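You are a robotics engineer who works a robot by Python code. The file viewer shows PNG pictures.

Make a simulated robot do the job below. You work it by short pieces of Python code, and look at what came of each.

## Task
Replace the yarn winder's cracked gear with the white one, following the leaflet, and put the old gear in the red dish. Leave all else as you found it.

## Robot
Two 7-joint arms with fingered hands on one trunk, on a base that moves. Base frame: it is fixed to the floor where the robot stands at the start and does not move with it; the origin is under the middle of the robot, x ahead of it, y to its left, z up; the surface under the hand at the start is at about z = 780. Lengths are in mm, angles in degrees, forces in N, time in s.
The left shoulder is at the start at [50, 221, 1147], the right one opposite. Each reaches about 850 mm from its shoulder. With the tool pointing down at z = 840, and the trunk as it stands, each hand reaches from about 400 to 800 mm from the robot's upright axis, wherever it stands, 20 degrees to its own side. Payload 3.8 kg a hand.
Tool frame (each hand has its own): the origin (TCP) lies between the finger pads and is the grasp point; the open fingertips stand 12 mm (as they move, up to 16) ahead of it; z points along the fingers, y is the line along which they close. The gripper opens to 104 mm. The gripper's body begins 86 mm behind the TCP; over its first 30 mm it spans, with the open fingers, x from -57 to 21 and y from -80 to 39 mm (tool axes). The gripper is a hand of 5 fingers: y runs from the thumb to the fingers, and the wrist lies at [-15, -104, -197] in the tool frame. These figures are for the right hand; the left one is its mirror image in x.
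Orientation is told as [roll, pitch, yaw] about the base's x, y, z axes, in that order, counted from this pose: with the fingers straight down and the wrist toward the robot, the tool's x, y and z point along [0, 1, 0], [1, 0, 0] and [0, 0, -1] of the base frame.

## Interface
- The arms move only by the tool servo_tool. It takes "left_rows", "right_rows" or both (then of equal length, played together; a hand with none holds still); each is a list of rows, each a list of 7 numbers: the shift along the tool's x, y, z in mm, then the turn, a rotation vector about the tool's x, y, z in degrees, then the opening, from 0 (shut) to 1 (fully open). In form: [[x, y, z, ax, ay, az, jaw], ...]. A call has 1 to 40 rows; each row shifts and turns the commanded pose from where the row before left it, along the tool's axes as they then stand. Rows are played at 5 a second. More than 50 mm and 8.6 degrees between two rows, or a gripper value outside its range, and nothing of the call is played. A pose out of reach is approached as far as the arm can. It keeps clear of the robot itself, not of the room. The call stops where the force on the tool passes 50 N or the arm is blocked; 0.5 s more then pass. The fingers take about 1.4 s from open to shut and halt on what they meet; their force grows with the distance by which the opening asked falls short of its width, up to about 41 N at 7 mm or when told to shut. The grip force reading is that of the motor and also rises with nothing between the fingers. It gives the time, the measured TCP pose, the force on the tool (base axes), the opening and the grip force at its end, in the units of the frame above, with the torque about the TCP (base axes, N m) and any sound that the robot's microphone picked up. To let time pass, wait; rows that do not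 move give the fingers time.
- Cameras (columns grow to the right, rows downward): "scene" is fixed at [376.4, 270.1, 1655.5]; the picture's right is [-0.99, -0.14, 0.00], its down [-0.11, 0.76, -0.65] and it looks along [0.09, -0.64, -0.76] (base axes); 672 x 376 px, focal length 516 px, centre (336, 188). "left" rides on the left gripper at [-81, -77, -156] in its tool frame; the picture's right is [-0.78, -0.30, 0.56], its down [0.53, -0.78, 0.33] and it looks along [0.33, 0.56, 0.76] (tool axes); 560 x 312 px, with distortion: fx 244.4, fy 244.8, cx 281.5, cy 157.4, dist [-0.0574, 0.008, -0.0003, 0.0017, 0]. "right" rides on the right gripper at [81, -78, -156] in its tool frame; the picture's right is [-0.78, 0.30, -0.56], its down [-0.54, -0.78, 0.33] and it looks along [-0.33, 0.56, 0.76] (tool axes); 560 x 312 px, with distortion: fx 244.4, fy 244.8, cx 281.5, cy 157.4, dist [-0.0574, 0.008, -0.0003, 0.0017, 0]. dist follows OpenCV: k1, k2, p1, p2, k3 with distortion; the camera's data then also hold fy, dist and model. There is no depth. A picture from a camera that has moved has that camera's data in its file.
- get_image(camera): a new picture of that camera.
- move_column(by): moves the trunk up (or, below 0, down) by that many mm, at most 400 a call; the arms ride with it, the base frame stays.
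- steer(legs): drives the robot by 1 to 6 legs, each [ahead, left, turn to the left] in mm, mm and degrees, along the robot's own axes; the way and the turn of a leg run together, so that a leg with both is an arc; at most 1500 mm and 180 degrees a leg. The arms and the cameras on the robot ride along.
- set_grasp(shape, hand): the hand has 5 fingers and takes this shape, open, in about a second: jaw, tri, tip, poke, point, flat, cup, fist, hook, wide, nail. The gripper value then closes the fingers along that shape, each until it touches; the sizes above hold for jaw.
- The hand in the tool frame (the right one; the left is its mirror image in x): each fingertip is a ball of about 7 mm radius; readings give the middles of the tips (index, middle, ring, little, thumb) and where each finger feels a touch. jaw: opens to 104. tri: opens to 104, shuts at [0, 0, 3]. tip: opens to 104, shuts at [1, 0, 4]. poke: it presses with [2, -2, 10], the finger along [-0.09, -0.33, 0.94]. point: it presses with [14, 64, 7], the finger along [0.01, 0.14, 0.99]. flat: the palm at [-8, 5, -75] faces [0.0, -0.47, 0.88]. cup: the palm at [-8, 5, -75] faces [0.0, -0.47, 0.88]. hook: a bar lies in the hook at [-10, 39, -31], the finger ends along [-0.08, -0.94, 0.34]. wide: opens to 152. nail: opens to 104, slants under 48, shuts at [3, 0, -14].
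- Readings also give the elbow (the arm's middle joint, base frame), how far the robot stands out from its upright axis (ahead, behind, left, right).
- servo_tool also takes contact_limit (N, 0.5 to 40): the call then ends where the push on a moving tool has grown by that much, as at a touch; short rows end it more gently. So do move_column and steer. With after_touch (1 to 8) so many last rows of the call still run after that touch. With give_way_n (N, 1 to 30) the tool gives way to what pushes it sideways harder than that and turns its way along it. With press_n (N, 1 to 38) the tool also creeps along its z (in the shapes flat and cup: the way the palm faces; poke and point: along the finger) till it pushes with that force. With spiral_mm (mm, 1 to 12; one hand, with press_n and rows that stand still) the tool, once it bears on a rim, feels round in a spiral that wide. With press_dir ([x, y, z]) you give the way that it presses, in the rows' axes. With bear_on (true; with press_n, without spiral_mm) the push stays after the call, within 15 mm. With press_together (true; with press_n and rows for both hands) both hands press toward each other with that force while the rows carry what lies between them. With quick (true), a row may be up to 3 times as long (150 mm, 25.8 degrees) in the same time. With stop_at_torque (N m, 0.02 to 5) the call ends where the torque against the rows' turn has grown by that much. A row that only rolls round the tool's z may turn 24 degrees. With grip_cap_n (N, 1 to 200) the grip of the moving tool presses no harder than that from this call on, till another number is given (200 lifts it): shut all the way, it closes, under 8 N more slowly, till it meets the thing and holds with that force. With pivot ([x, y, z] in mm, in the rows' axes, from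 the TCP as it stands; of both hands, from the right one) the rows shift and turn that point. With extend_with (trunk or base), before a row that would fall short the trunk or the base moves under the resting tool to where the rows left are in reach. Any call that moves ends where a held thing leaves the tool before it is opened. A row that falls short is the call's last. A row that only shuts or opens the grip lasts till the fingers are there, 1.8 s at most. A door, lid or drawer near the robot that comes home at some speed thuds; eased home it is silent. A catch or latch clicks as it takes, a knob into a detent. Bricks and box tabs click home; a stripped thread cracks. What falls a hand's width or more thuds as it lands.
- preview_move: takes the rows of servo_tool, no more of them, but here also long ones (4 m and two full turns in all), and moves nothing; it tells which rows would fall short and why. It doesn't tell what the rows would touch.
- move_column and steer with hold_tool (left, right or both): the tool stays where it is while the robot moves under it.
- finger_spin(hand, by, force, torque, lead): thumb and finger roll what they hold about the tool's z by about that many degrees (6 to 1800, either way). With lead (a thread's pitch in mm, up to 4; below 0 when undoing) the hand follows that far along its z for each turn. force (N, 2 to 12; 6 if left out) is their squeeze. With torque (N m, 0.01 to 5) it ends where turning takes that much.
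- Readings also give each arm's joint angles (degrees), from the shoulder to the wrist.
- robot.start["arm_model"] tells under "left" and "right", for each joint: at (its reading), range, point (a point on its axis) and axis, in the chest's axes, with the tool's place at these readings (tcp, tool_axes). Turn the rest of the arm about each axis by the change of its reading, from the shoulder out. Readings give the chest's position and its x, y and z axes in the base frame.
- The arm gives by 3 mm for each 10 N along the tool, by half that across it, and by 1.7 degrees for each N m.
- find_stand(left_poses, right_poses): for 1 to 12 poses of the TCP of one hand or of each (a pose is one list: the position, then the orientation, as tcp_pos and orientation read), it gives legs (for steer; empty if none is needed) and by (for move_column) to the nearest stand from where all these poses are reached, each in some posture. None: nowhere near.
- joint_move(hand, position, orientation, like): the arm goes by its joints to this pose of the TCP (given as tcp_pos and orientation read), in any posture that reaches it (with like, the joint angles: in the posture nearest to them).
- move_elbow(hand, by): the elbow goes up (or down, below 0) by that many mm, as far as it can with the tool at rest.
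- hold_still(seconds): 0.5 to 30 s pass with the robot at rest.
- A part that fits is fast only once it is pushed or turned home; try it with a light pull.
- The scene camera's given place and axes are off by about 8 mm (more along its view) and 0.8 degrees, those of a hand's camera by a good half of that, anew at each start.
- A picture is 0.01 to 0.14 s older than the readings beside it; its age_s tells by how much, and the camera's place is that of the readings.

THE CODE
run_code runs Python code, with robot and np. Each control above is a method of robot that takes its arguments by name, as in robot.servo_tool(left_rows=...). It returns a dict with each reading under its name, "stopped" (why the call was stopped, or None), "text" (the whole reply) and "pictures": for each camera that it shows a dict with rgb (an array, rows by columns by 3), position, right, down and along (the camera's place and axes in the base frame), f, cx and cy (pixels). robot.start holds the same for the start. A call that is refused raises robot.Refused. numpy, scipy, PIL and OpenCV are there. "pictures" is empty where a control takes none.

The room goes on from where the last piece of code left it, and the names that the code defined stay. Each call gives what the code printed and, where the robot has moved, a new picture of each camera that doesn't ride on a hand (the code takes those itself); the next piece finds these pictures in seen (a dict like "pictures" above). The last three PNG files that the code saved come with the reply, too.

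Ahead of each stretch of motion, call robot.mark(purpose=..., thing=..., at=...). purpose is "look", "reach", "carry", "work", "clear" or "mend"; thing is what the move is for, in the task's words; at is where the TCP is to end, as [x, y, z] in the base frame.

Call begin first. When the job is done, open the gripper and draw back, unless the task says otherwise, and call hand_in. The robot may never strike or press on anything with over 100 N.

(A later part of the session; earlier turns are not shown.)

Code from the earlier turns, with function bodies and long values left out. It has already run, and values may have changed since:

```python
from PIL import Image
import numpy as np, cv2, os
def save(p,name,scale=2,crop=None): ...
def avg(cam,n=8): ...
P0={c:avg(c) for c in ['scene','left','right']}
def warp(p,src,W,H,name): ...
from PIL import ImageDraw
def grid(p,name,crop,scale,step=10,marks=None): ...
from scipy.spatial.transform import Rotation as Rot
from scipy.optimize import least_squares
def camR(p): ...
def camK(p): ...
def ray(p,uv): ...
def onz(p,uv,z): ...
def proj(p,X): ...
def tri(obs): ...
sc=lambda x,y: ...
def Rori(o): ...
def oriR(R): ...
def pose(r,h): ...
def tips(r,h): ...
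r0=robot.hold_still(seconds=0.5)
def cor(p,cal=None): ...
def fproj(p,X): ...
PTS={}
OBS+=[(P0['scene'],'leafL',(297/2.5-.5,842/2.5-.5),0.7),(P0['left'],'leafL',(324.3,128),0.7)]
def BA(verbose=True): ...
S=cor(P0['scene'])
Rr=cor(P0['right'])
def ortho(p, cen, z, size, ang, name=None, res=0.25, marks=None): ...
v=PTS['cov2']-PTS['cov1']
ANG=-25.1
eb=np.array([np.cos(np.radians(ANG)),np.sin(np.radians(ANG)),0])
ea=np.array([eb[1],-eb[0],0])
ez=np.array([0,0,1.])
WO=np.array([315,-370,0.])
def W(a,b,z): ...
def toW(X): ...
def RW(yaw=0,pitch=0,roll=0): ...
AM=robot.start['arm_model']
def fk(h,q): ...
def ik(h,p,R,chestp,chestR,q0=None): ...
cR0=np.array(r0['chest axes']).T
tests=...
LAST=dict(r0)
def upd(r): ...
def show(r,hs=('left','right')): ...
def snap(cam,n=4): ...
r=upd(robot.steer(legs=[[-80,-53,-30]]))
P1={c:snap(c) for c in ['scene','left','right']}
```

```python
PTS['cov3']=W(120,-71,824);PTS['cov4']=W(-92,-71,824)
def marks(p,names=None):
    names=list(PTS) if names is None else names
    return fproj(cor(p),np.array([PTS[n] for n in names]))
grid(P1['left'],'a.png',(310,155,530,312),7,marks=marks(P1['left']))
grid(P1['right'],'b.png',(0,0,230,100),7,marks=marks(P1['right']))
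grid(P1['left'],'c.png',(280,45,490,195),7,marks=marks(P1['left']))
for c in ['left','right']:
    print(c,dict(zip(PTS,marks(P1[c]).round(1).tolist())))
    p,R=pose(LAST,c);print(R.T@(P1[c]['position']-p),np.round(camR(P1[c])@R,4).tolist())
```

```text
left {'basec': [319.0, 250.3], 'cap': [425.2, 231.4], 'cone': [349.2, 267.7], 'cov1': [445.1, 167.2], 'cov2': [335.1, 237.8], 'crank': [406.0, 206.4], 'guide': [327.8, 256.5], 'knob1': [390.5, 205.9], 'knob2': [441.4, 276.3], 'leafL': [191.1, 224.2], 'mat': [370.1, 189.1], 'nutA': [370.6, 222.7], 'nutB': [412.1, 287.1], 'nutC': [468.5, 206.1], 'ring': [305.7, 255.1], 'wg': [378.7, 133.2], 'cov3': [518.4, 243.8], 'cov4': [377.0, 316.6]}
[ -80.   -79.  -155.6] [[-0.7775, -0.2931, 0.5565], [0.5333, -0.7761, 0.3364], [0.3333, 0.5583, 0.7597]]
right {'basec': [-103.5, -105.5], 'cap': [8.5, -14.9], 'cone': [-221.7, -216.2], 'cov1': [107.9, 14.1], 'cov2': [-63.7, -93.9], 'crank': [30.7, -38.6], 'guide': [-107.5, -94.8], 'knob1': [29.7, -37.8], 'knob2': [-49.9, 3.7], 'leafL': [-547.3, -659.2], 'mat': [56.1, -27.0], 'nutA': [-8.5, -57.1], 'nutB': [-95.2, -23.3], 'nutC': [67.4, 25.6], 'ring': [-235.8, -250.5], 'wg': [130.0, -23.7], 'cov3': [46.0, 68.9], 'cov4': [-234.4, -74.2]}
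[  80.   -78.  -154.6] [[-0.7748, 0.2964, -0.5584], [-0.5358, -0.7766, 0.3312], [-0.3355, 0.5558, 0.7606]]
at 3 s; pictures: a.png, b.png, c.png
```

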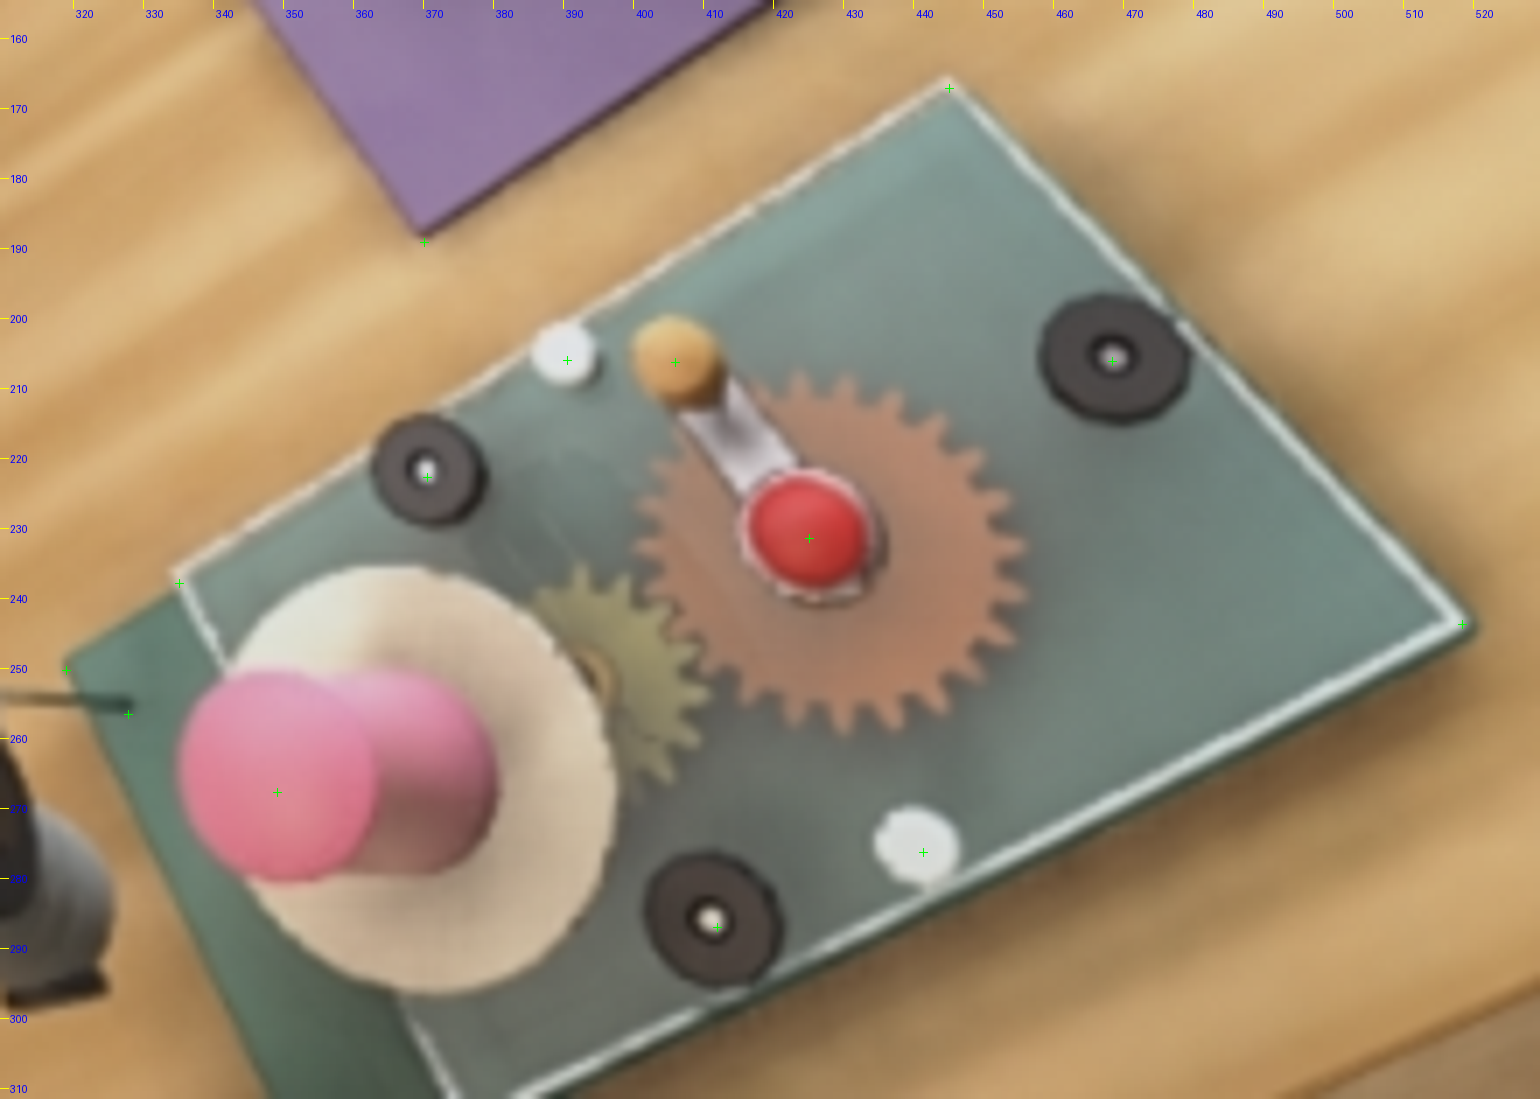

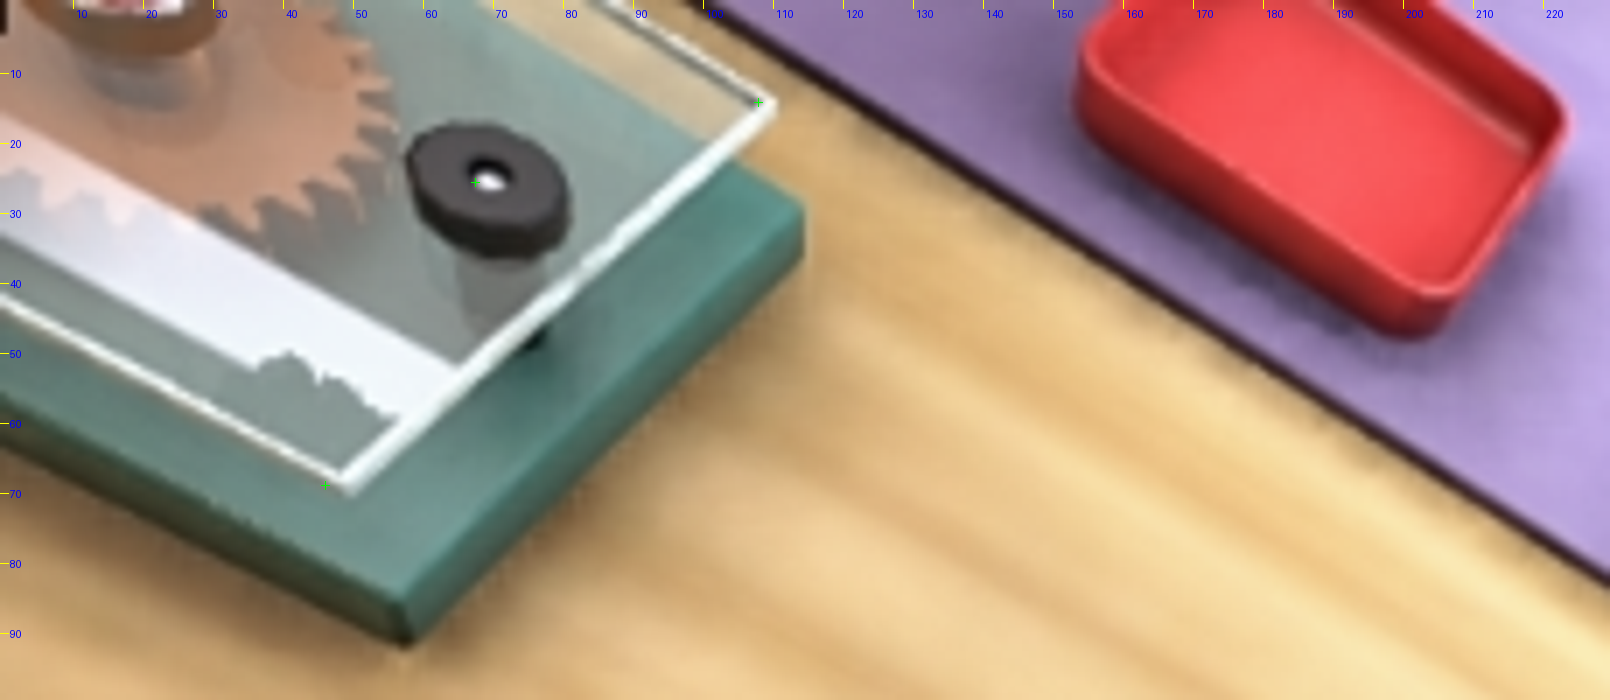

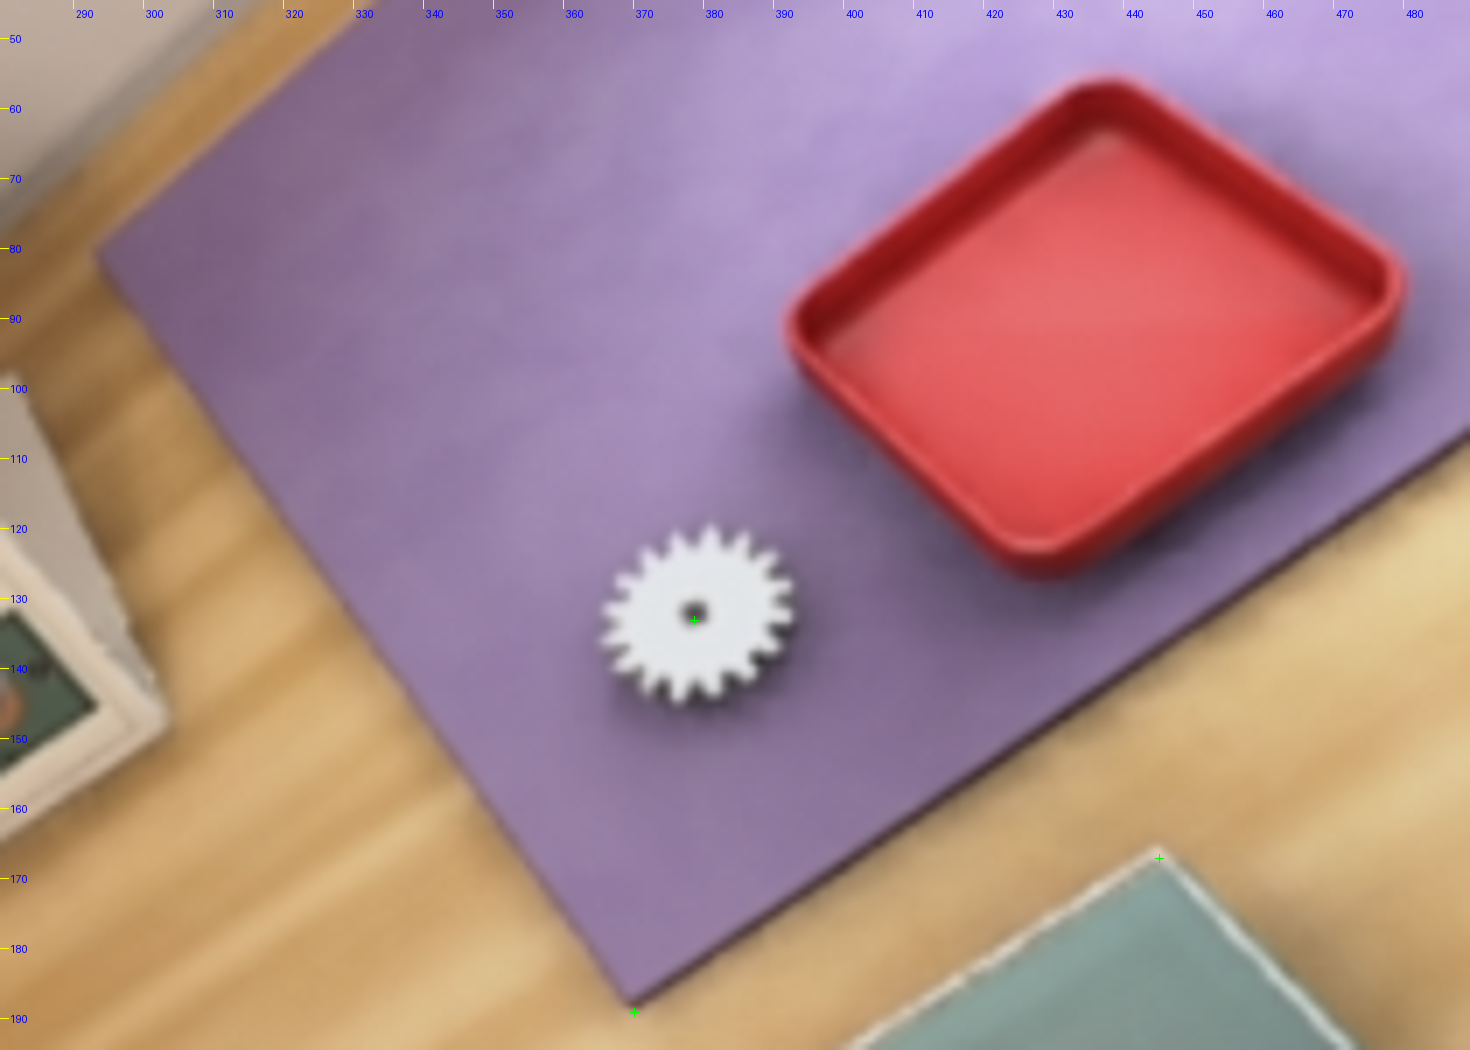

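```python
def px(crop,s): return lambda x,y:(crop[0]+x/s-0.5,crop[1]+y/s-0.5)
f=px((310,155),7)
for k,xy in dict(cov1=(947,82),cov2=(178,574),cov3=(1462,623),nutA=(427,470),nutB=(711,920),nutC=(1114,357),knob1=(563,352),knob2=(915,844),crank=(674,358),cap=(806,529),cone=(277,776),guide=(132,705),basec=(63,661),mat=(421,238)).items():
    OBS.append((P1['left'],k,f(*xy),0.6))
OBS.append((P1['left'],'wg',px((280,45),7)(694,613),0.6))
f=px((0,0),7)
for k,xy in dict(nutC=(490,180),cov1=(770,103),cov3=(347,485),b3=(400,600),b4=(803,207)).items(): OBS.append((P1['right'],k,f(*xy),0.8))
OBS+=[(P0['scene'],'cov3',sc(1070,318),.5),(P0['scene'],'b3',sc(1072,372),.6),(P0['scene'],'b4',sc(618,157),.6)]
PTS.pop('cov4')
BA(False)
for k in PTS: print(k,toW(PTS[k]))
robot.mark(purpose='reach',thing='winder base and cone',at=W(-65,-6,895).tolist())
r=upd(robot.set_grasp(shape='point',hand='left'));print(r['text'])
r=upd(robot.set_grasp(shape='tri',hand='right'));print(r['text'])
for h in ['left','right']:
    q=snap(h,2);p,R=pose(LAST,h);print(R.T@(q['position']-p),np.round(camR(q)@R,4).tolist());save(q,h+'.png',2)
```

```text
scene [-0.2, 0.16, 0.52, 6.59, -5.18, -1.01] [0.19, 0.22, 0.18, 3.44, 3.08, 2.75]
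left [0.14, -0.38, 0.31, -3.78, -1.62, 2.21] [0.24, 0.23, 0.18, 1.18, 1.15, 1.24]
right [0.53, 0.32, -0.17, -2.99, -4.28, 18.09] [0.26, 0.3, 0.13, 1.2, 1.09, 1.14]
rms 0.398280841585117
basec [-138.9   62.3  797. ]
cap [ 39.2  -6.  847.6]
cone [-62.9  -6.6 917.3]
cov1 [121.9  60.  823. ]
cov2 [-90.4  59.3 823.2]
crank [ 39.1  33.3 861.1]
guide [-127.9   43.9  797.2]
knob1 [ 20.3  51.4 838.8]
knob2 [ 20.6 -62.3 839.5]
leafL [-485.8  322.7  780.6]
mat [  4.6 112.4 782. ]
nutA [-21.   46.3 836. ]
nutB [-20.7 -57.9 836.1]
nutC [106.6  -5.1 834.7]
ring [-127.5   43.9  885.6]
wg [ 82.7 191.6 796. ]
cov3 [122.7 -71.4 822.8]
b3 [129.5 -73.9 795.6]
b4 [128.7  62.1 795.2]
time: 4.1
left_tcp_pos: [351.6, -357.2, 1096.9]
left_orientation: [0.1, 0.1, -30.1]
left_ft_force: [-0.1, -0.4, 1.3]
left_moment: [-0.02, -0.01, -0.06]
left_gripper_width: 0.0
left_finger_force: 0.2
left_shape: point
left_fingertips: [[-13.9, 67.9, -2.2], [10.3, -6.9, -54.8], [24.7, -11.1, -56.9], [36.7, -11.3, -61.3], [-16.5, 37.3, -26.1]]
left_joint angles: [80.8, -4.1, -43.4, 85.6, 23.0, -113.7, 48.8]
left_elbow: [291.6, -45.6, 1078.8]
right_tcp_pos: [-15.1, -638.2, 1028.8]
right_orientation: [0.1, 0.0, -30.0]
right_ft_force: [0.7, -0.4, 0.1]
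right_moment: [-0.02, 0.0, 0.0]
right_gripper_width: 103.7
right_finger_force: 0.1
right_shape: jaw
right_fingertips: [[6.2, 57.5, 2.8], [-11.6, 58.3, 4.2], [-28.0, 59.2, -0.5], [-43.4, 56.5, -19.0], [0.6, -58.9, 2.3]]
right_joint angles: [-2.2, 52.6, 53.5, 119.8, 68.5, -101.6, -1.6]
right_elbow: [-288.6, -455.5, 986.0]
trunk travel left (down, up): [-225.0, 231.0]
robot x, y, heading: [-92.9, -31.8, -30.1]
stands out: [621.0, 380.0, 352.0, 552.0]
chest position: [-81.1, -36.5, 1152.8]
chest axes: [[0.8572, -0.4953, -0.141], [0.5004, 0.8658, 0.0001], [0.122, -0.0707, 0.99]]
time: 5.0
left_tcp_pos: [351.6, -357.2, 1096.9]
left_orientation: [0.1, 0.1, -30.1]
left_ft_force: [0.0, 1.1, 0.1]
left_moment: [0.01, 0.01, 0.02]
left_gripper_width: 96.3
left_finger_force: 0.0
left_shape: point
left_fingertips: [[-13.1, 62.2, -0.4], [9.8, -6.5, -57.2], [24.8, -9.7, -62.6], [37.7, -10.4, -67.3], [-17.6, 30.9, -27.4]]
left_joint angles: [80.8, -4.1, -43.4, 85.6, 23.0, -113.7, 48.7]
left_elbow: [291.6, -45.6, 1078.8]
right_tcp_pos: [-15.1, -638.2, 1028.8]
right_orientation: [0.1, 0.0, -30.0]
right_ft_force: [-0.2, 0.2, 0.0]
right_moment: [0.02, 0.0, 0.02]
right_gripper_width: 102.0
right_finger_force: 0.0
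right_shape: tri
right_fingertips: [[7.8, 57.6, 3.1], [-9.1, 59.0, 4.4], [-25.4, -6.8, -53.9], [-37.6, -9.5, -56.6], [-0.6, -59.8, 1.4]]
right_joint angles: [-2.2, 52.6, 53.5, 119.9, 68.5, -101.6, -1.6]
right_elbow: [-288.6, -455.5, 986.0]
trunk travel left (down, up): [-225.0, 231.0]
robot x, y, heading: [-92.9, -31.8, -30.1]
stands out: [616.0, 380.0, 352.0, 552.0]
chest position: [-81.1, -36.6, 1152.8]
chest axes: [[0.8572, -0.4953, -0.141], [0.5004, 0.8658, 0.0001], [0.122, -0.0707, 0.99]]
[ -80.   -78.6 -155.6] [[-0.7776, -0.2934, 0.5562], [0.5329, -0.777, 0.3352], [0.3338, 0.557, 0.7605]]
[  80.1  -78.2 -154.7] [[-0.7748, 0.2969, -0.5582], [-0.5362, -0.7763, 0.3314], [-0.335, 0.5561, 0.7606]]
at 5 s; pictures: scene, left.png, right.png
```

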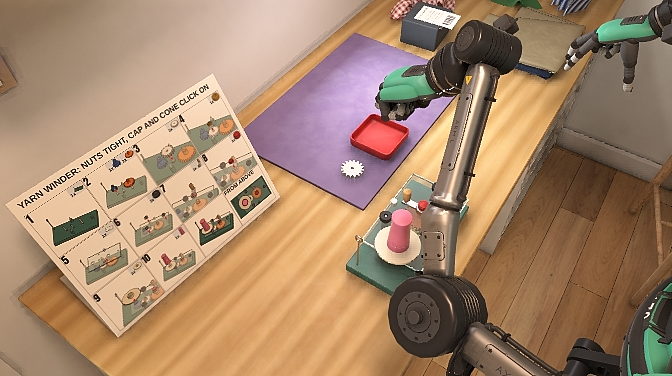

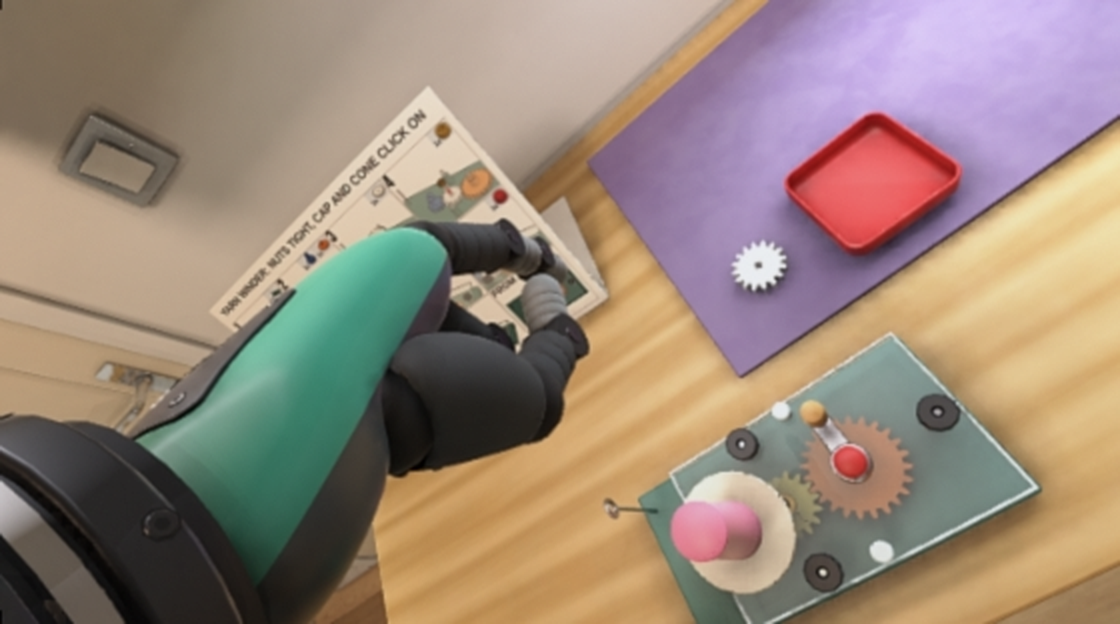

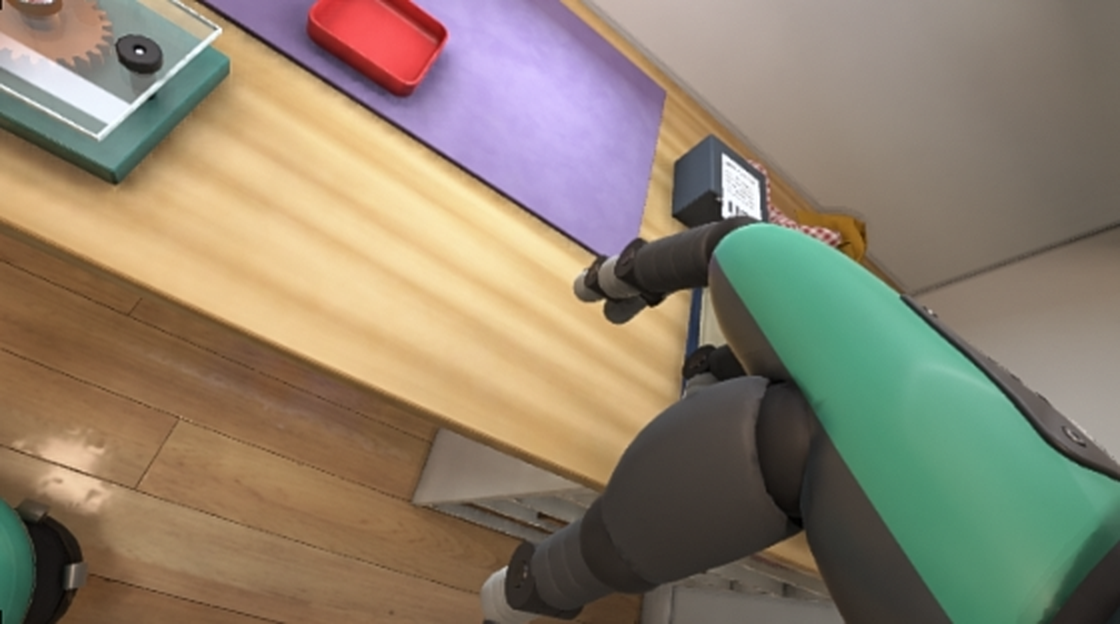

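```python
from scipy.spatial.transform import Slerp
CMD={h:list(pose(LAST,h))+[1.0] for h in ['left','right']}
CMD['left'][1]=Rori([0,0,-30.1]);CMD['right'][1]=Rori([0,0,-30.1])
LOG=[]
def dense(h,wps,v,w,blend):
    # wps: (p,R,jaw); None keeps the former value
    K=[tuple(CMD[h])]
    for wp in wps:
        wp=list(wp)+[None]*(3-len(wp))
        K.append(tuple(K[-1][i] if wp[i] is None else wp[i] for i in range(3)))
    ps=np.array([k[0] for k in K],float);rs=Rot.from_matrix([k[1] for k in K]);js=np.array([k[2] for k in K],float)
    dt=np.maximum(np.linalg.norm(np.diff(ps,axis=0),axis=1)/v,np.degrees((rs[:-1].inv()*rs[1:]).magnitude())/w)
    dt=np.maximum(dt,1e-3);T=np.r_[0,np.cumsum(dt)];sl=Slerp(T,rs)
    def at(t):
        p=np.array([np.interp(t,T,ps[:,i]) for i in range(3)])
        for k in range(1,len(K)-1):
            b=min(blend/v,dt[k-1]*0.5,dt[k]*0.5)
            if abs(t-T[k])<b:
                u=(t-T[k]+b)/(2*b);A=ps[k]+(ps[k-1]-ps[k])*b/dt[k-1];B=ps[k]+(ps[k+1]-ps[k])*b/dt[k]
                p=(1-u)**2*A+2*u*(1-u)*ps[k]+u*u*B
        return p,sl(min(t,T[-1])).as_matrix(),float(np.interp(t,T,js))
    return at,T[-1]
def ease(n):
    w=np.ones(n)
    if n>=6: w[0]=w[-1]=0.35;w[1]=w[-2]=0.75
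    elif n>=3: w[0]=w[-1]=0.6
    return np.cumsum(w)/w.sum()
def plan(left=None,right=None,v=38,w=7.5,blend=30,n=None,still=0,eased=True):
    D={h:dense(h,x,v,w,blend) for h,x in (('left',left),('right',right)) if x}
    T=max(d[1] for d in D.values())
    if n is None: n=max(1,int(np.ceil(T+(1.8 if T>=4 else 0.8 if T>1.5 else 0)*eased)))
    out={};ends={}
    for h,(at,Th) in D.items():
        p,R,j=CMD[h];rows=[]
        for s in (ease(n) if eased else np.arange(1,n+1)/n):
            p2,R2,j2=at(s*Th)
            rows.append([*(R.T@(p2-p)),*np.degrees(Rot.from_matrix(R.T@R2).as_rotvec()),min(1,max(0,j2))]);p,R,j=p2,R2,j2
        rows+=[[0,0,0,0,0,0,j]]*still
        out[h+'_rows']=[[float(x) for x in r_] for r_ in rows];ends[h]=[p,R,j]
    return out,ends
def prev(**kw):
    rows,ends=plan(**kw);r=robot.preview_move(**rows);print(len(list(rows.values())[0]),'rows:',r['text'])
def sync(h):
    p,R=pose(LAST,h);CMD[h][0]=p;CMD[h][1]=R
def go(left=None,right=None,v=38,w=7.5,blend=30,n=None,still=0,eased=True,quiet=False,**kw):
    rows,ends=plan(left,right,v,w,blend,n,still,eased)
    r=upd(robot.servo_tool(**rows,**kw))
    if not quiet: show(r,tuple(ends))
    for h in ends:
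        CMD[h]=ends[h];p,R=pose(r,h)
        e=p-CMD[h][0];er=np.degrees(Rot.from_matrix(R@CMD[h][1].T).as_rotvec())
        if not quiet: print('   meas-cmd',h,np.array([e@ea,e@eb,e[2]]),np.round([er@ea,er@eb,er[2]],2).tolist())
        LOG.append((h,CMD[h][0].copy(),p,r.get('stopped')))
        if r.get('stopped') or 'press_n' in kw or 'give_way_n' in kw: sync(h)
    return r
RL=RW(-70,-20);TIPL=np.array([-13.1,62.2,-0.4])
def ltcp(a,b,z,R=None): return W(a,b,z)-(RL if R is None else R)@TIPL
Lw=[(ltcp(-170,-15,960),RW(-55,-15)),(ltcp(-125,-8,850),RL),(ltcp(-116,-8,820),RL)]
Rw=[(W(150,-60,1010),RW(20)),(W(-63,-6.3,955),RW(30),0.7)]
prev(left=Lw,right=Rw)
print(toW(CMD['left'][0]),toW(CMD['right'][0]),[toW(x[0]) for x in Lw])
```

```text
15 rows: every row is in reach
left fingertips at the last pose, as now bent (base frame): [[356.0, -261.0, 820.0], [386.0, -179.0, 850.0], [401.0, -176.0, 855.0], [413.0, -175.0, 859.0], [355.0, -222.0, 835.0]]
right fingertips at the last pose, as now bent (base frame): [[391.0, -297.0, 953.0], [393.0, -314.0, 952.0], [329.0, -336.0, 1010.0], [328.0, -348.0, 1013.0], [274.0, -315.0, 954.0]]
[ -27.1   27.7 1096.9] [ 382.9 -185.2 1028.8] [array([-229.3,  -22.6,  938.4]), array([-184.3,  -15.6,  828.4]), array([-175.3,  -15.6,  798.4])]
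at 5 s; pictures: scene
```

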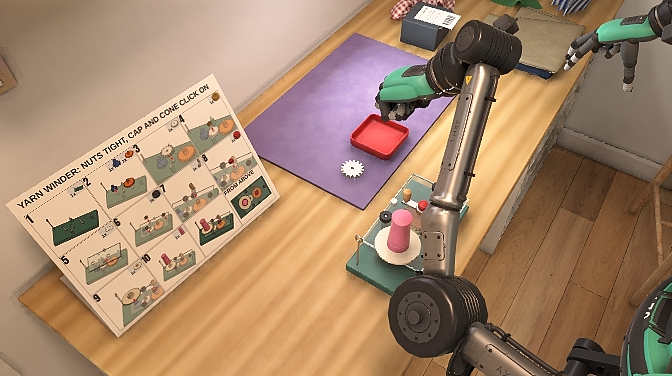

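```python
r=go(left=Lw,right=Rw,v=40)
print(LAST['right_fingertips'],LAST['left_fingertips'])
P2={c:snap(c) for c in ['left','right']}
for h in ['left','right']:
    q=P2[h];p,R=pose(LAST,h);print(R.T@(q['position']-p),np.round(camR(q)@R,4).tolist())
    grid(q,h+'.png',(0,0,560,312),3,step=20,marks=marks(q))
```

```text
t 8.7 stopped: None
  left W [-175.3  -17.3  799.4] ori [  0.1 -20.  -69.9] F [0.8, -0.6, -0.8]  M [-0.05, 0.01, -0.01] w 96.3 gf 0.1
  right W [-63.2  -6.7 954.9] ori [-0.1  0.  29.8] F [-0.1, 0.0, -0.9]  M [0.0, 0.04, -0.02] w 72.9 gf 0.0
   | left joints allow a turn about the tool's z of: [160.0, -140.0]
   | right joints allow a turn about the tool's z of: [150.0, -180.0]
   meas-cmd left [-0.  -1.7  1. ] [0.09, 0.03, 0.13]
   meas-cmd right [-0.2 -0.4 -0.1] [0.05, -0.09, -0.2]
[[9.1, 42.4, 3.4], [-8.8, 43.1, 3.6], [-24.5, -6.9, -56.6], [-36.4, -8.6, -62.3], [-0.6, -43.5, 3.2]] [[-13.1, 62.2, -0.4], [9.8, -6.5, -57.2], [24.8, -9.7, -62.6], [37.7, -10.4, -67.3], [-17.6, 30.9, -27.4]]
[ -81.4  -78.2 -156.9] [[-0.776, -0.2979, 0.556], [0.536, -0.7761, 0.3324], [0.3325, 0.5559, 0.7619]]
[  82.7  -78.4 -156.7] [[-0.7749, 0.2986, -0.5571], [-0.537, -0.7758, 0.3313], [-0.3333, 0.5559, 0.7615]]
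at 9 s; pictures: scene, left.png, right.png
```

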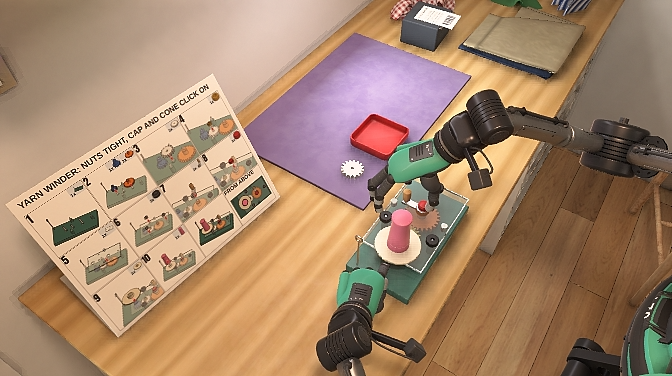

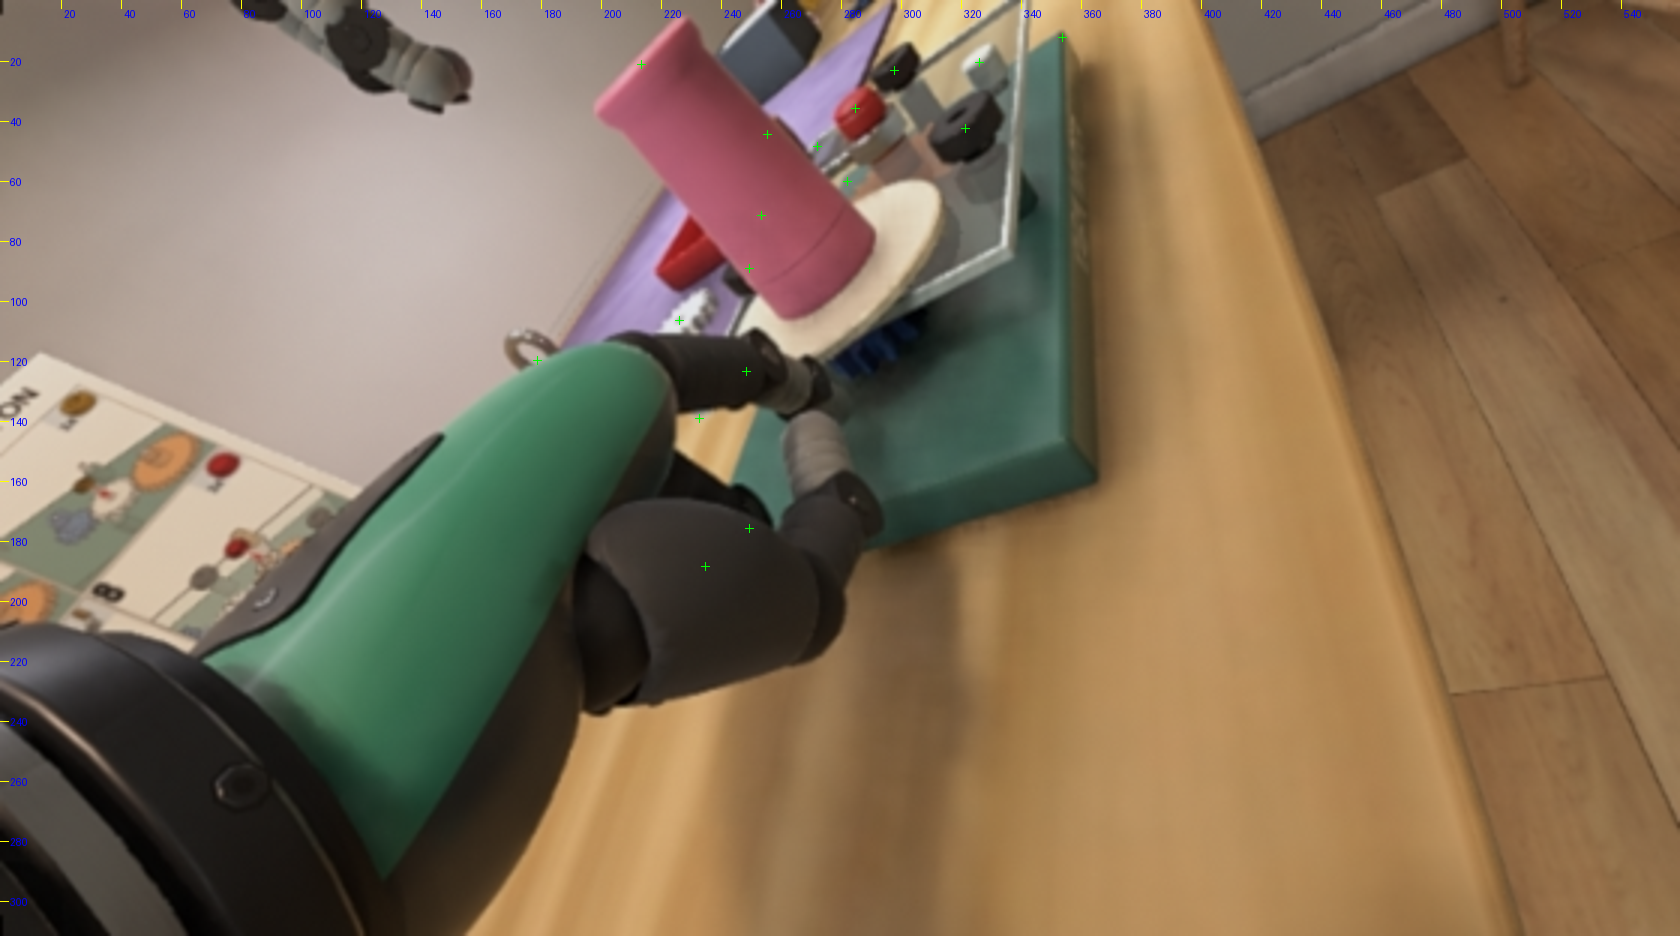

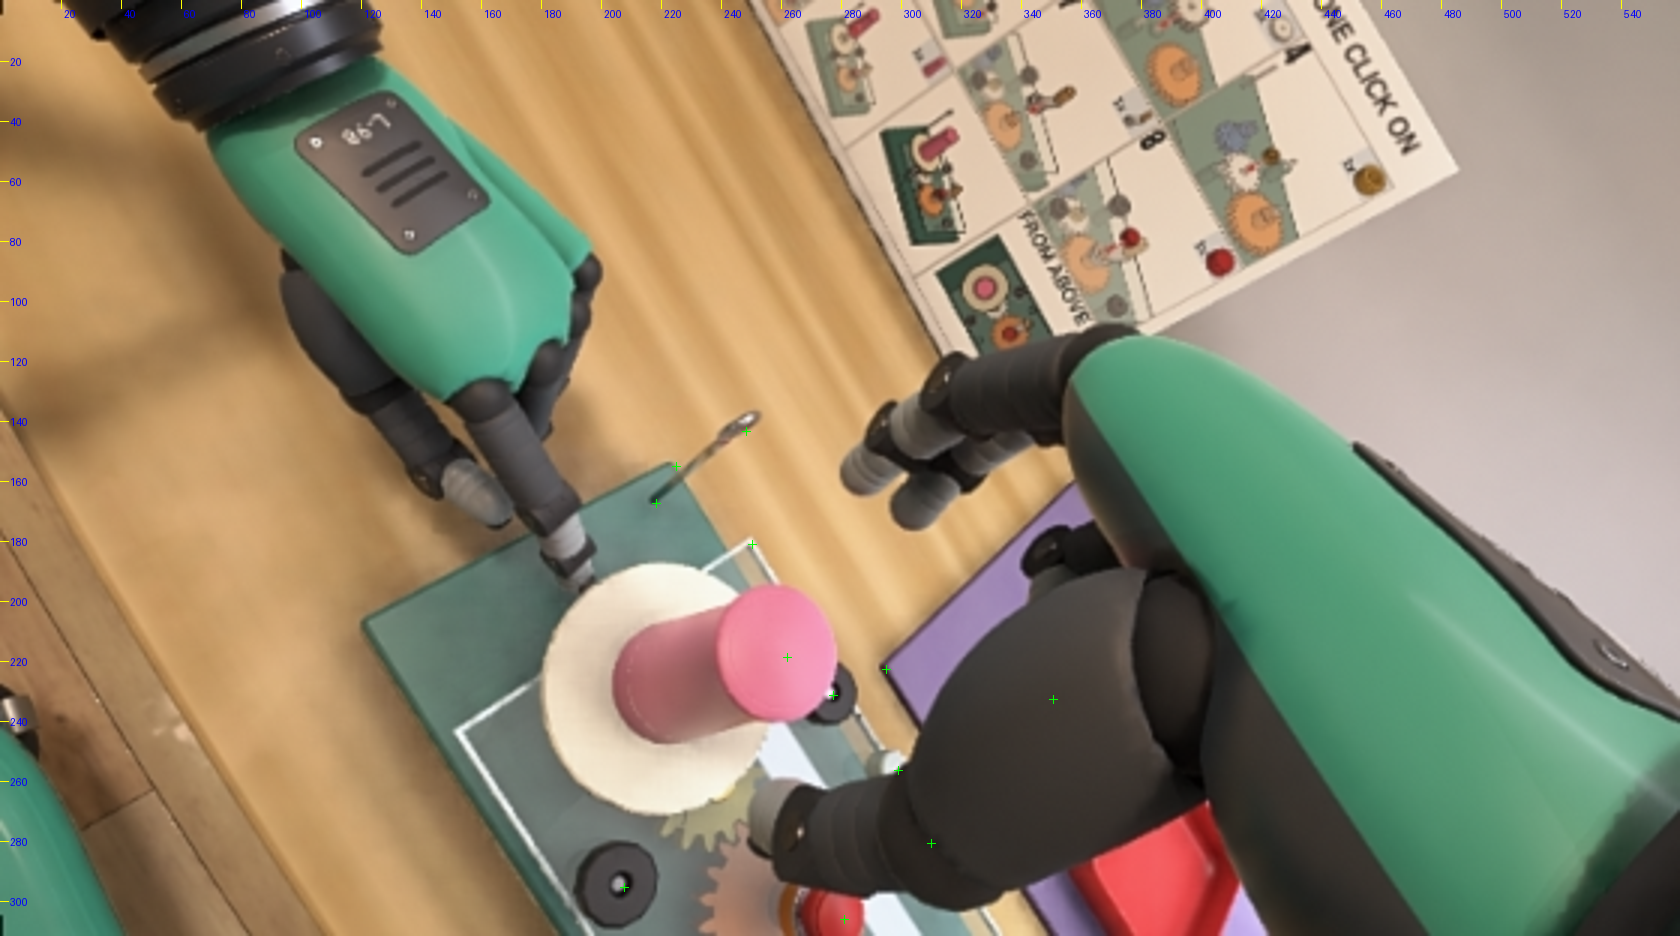

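```python
MNT={'left':(np.array([-81,-78.3,-156.]),np.array([[-0.7765,-0.2962,0.5563],[0.5350,-0.7765,0.3330],[0.3332,0.5562,0.7612]])),
     'right':(np.array([81,-78.3,-156.]),np.array([[-0.7750,0.2972,-0.5578],[-0.5366,-0.7760,0.3316],[-0.3340,0.5563,0.7608]]))}
for h in MNT:
    U,_,Vt=np.linalg.svd(MNT[h][1]);MNT[h]=(MNT[h][0],U@Vt)
for c in ['left','right']: P0[c]['rd']=dict(r0)
def setpose(q,wt=0.7):
    h=q['cam']
    if h=='scene': return q
    if 'raw' not in q: q['raw']=(np.array(q['position']),camR(q))
    p,R=pose(q['rd'],h);pc=p+R@MNT[h][0];Rc=MNT[h][1]@R.T
    q['position']=wt*pc+(1-wt)*q['raw'][0]
    U,_,Vt=np.linalg.svd(wt*Rc+(1-wt)*q['raw'][1]);q['right'],q['down'],q['along']=U@Vt
    return q
grid(P2['right'],'a.png',(110,130,320,312),7,marks=marks(P2['right']))
grid(P2['left'],'b.png',(160,0,380,170),7,marks=marks(P2['left']))
```

```text
at 9 s; pictures: a.png, b.png
```

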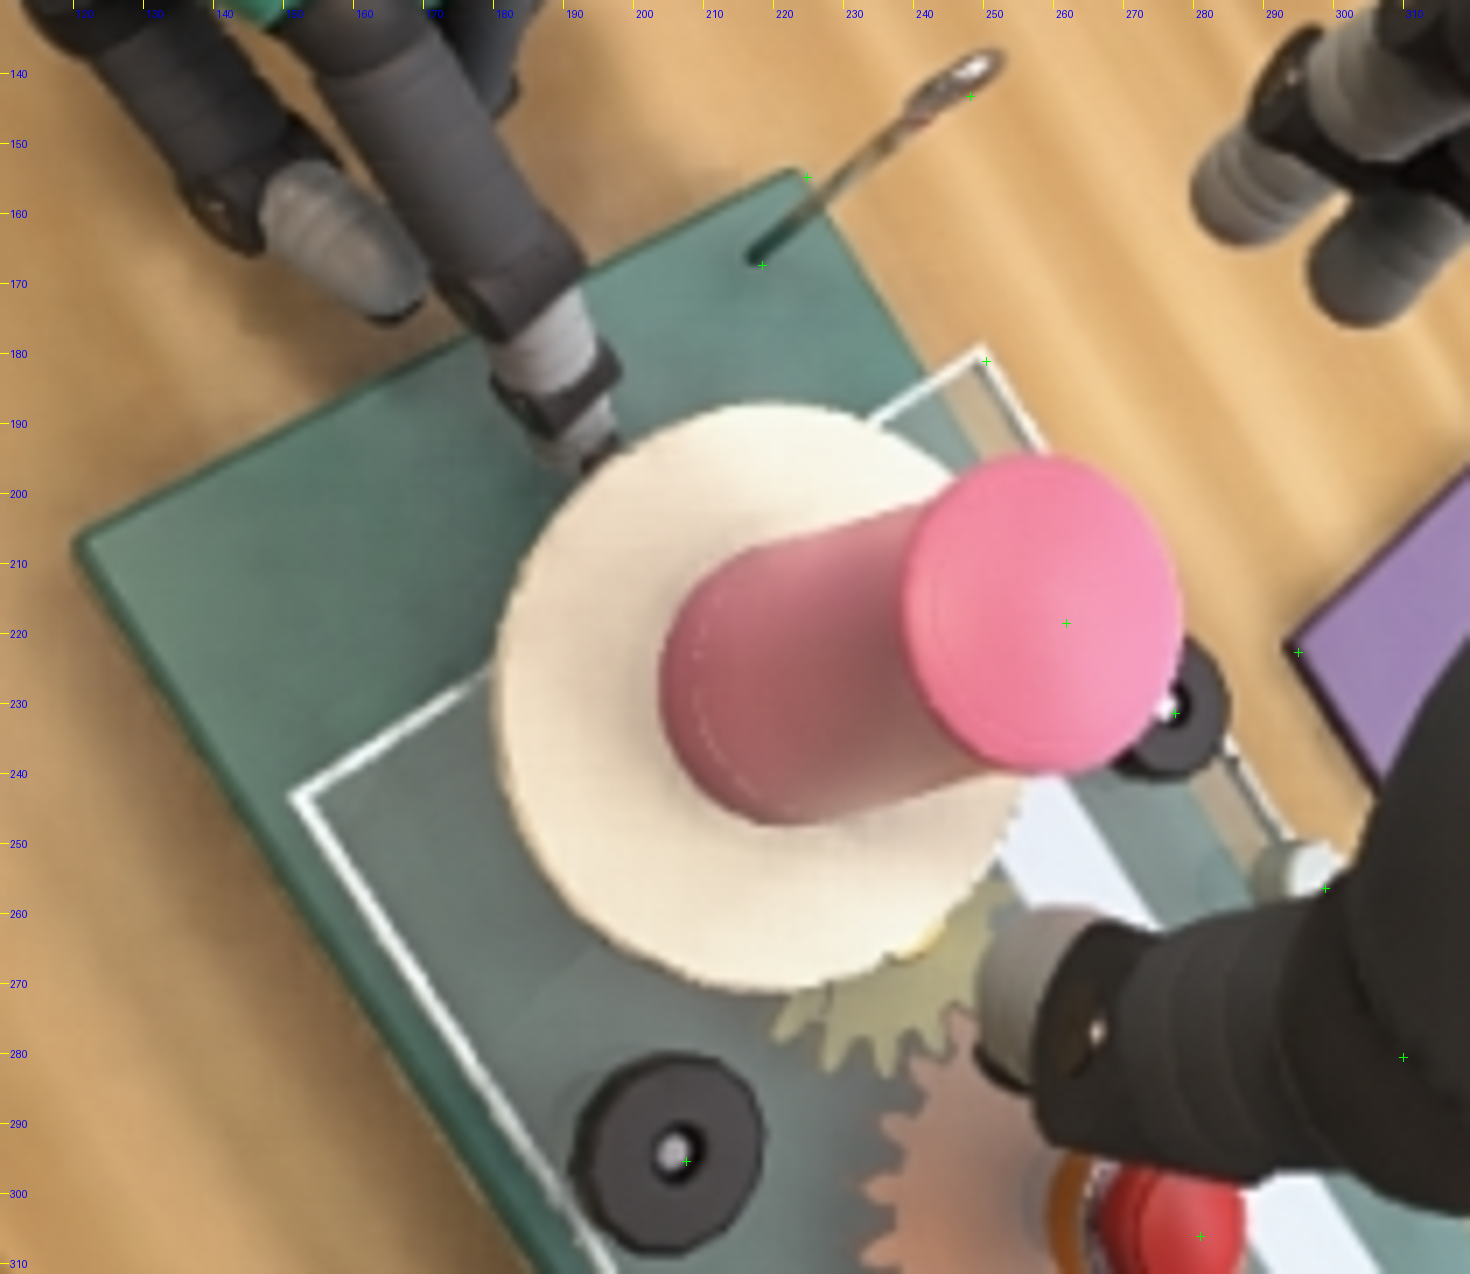

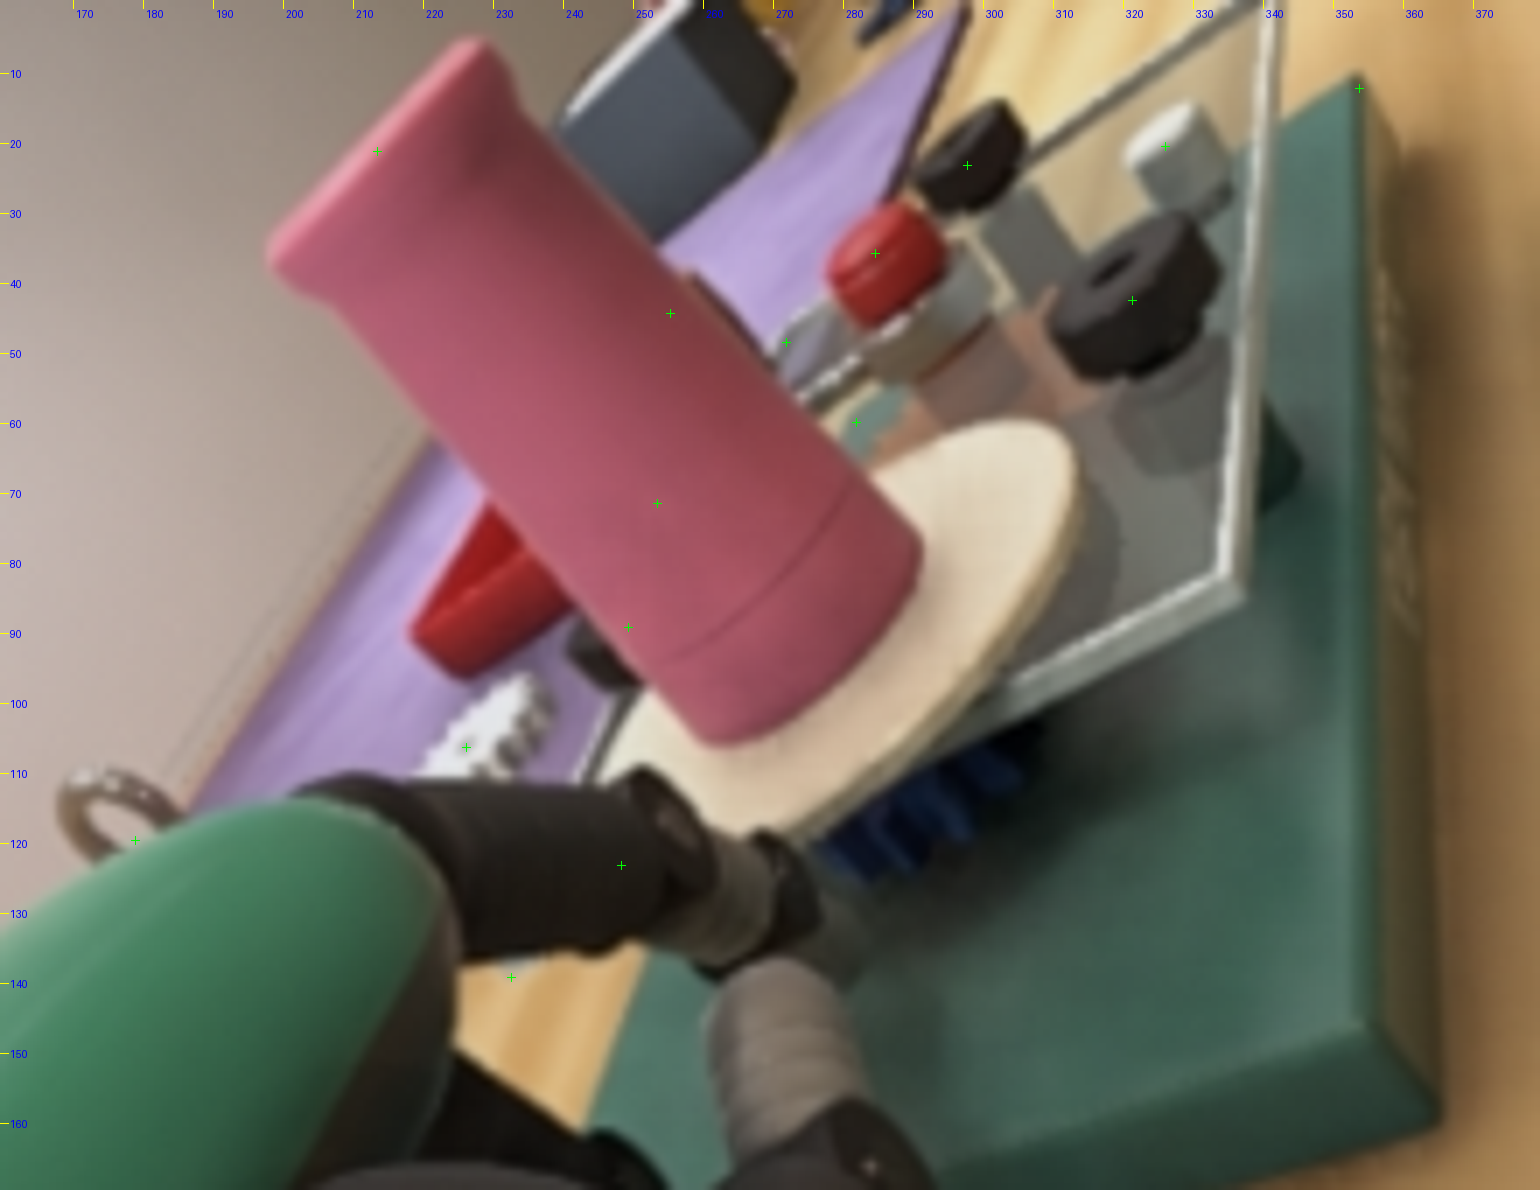

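```python
f=px((110,130),7)
for k,xy in dict(basec=(793,173),guide=(754,259),cov2=(981,352),cov4=(299,795),b2=(85,543),nutB=(673,1152),nutA=(1163,707),mat=(1291,643),cone=(1043,613),ring=(955,85)).items(): OBS.append((P2['right'],k,f(*xy),0.7))
t2=tips(LAST,'right')
TIPOBS=[(P2['right'],t2[0],f(1240,193),1.2),(P2['right'],t2[1],f(1361,274),1.2),(P2['right'],t2[4],f(1052,985),2)]
OBS+=TIPOBS
f=px((160,0),7)
for k,xy in dict(cov4=(1228,577),b2=(1362,1023),b3=(1357,77),knob2=(1160,135),cone=(372,143),ring=(113,815)).items(): OBS.append((P2['left'],k,f(*xy),0.8))
OBS+=[(P0['scene'],'cov4',sc(685,903),.5),(P0['scene'],'b2',sc(578,1125),.6)]
allp=[P0['left'],P0['right'],P1['left'],P1['right'],P2['left'],P2['right']]
for wt in [0,0.5,1.0]:
    for q in allp: setpose(q,wt)
    print(wt);BA(False)
for k in PTS: print(k,toW(PTS[k]))
```

```text
0
scene [-0.13, 0.04, 0.7, 4.99, -6.39, -1.61] [0.17, 0.19, 0.13, 3.02, 2.81, 2.5]
left [0.14, -0.35, 0.27, -3.06, -1.1, 1.66] [0.16, 0.19, 0.13, 0.89, 0.94, 1.14]
right [0.62, 0.71, -0.38, 0.33, -3.98, 16.78] [0.23, 0.21, 0.09, 0.95, 0.93, 1.06]
rms 0.7144050213252416
 big right [ 310.  -487.3 1025.5] (252.7, 297.5) [-4.6 -3. ]
 big right ring (245.92857142857142, 141.64285714285714) [1.5 0.4]
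 big right [ 377.2 -297.4  951.5] (286.6428571428571, 157.07142857142858) [2.4 1.2]
0.5
scene [-0.2, 0.08, 0.62, 5.71, -5.63, 0.05] [0.17, 0.19, 0.13, 3.11, 2.76, 2.5]
left [0.02, -0.25, 0.27, -2.57, -0.59, 2.47] [0.15, 0.18, 0.12, 0.84, 0.91, 1.07]
right [0.6, 0.5, -0.26, -0.47, -3.82, 17.03] [0.22, 0.19, 0.09, 0.86, 0.89, 0.96]
rms 0.5153637951183531
 big right [ 310.  -487.3 1025.5] (252.7, 297.5) [-3.1 -1.5]
1.0
scene [-0.28, 0.11, 0.55, 6.17, -4.59, 2.03] [0.17, 0.2, 0.13, 3.24, 2.8, 2.58]
left [-0.1, -0.14, 0.28, -2.05, -0.16, 3.08] [0.15, 0.18, 0.12, 0.81, 0.9, 1.07]
right [0.57, 0.28, -0.14, -1.23, -3.61, 17.08] [0.22, 0.19, 0.09, 0.8, 0.88, 0.91]
rms 0.4881583794476316
 big left leafL (324.3, 128) [1.4 0.2]
basec [-138.    62.2  798.2]
cap [ 39.1  -5.9 849.2]
cone [-62.5  -6.3 916.8]
cov1 [121.5  59.6 824.9]
cov2 [-89.4  59.3 825.5]
crank [ 39.1  33.2 862.5]
guide [-126.9   44.   799. ]
knob1 [ 20.5  51.2 840.3]
knob2 [ 20.6 -62.  840.4]
leafL [-484.2  322.1  781.9]
mat [  4.9 112.2 783.4]
nutA [-20.5  46.1 837.7]
nutB [-20.4 -57.4 838.2]
nutC [106.2  -5.2 836.5]
ring [-126.8   44.   887.2]
wg [ 82.8 190.8 797.6]
cov3 [122.  -71.2 824.3]
b3 [129.1 -73.9 797.1]
b4 [128.4  61.8 797.2]
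b2 [-137.6  -73.1  796.8]
cov4 [-89.2 -70.4 824.6]
at 9 s; pictures: none, as the robot has not moved
```

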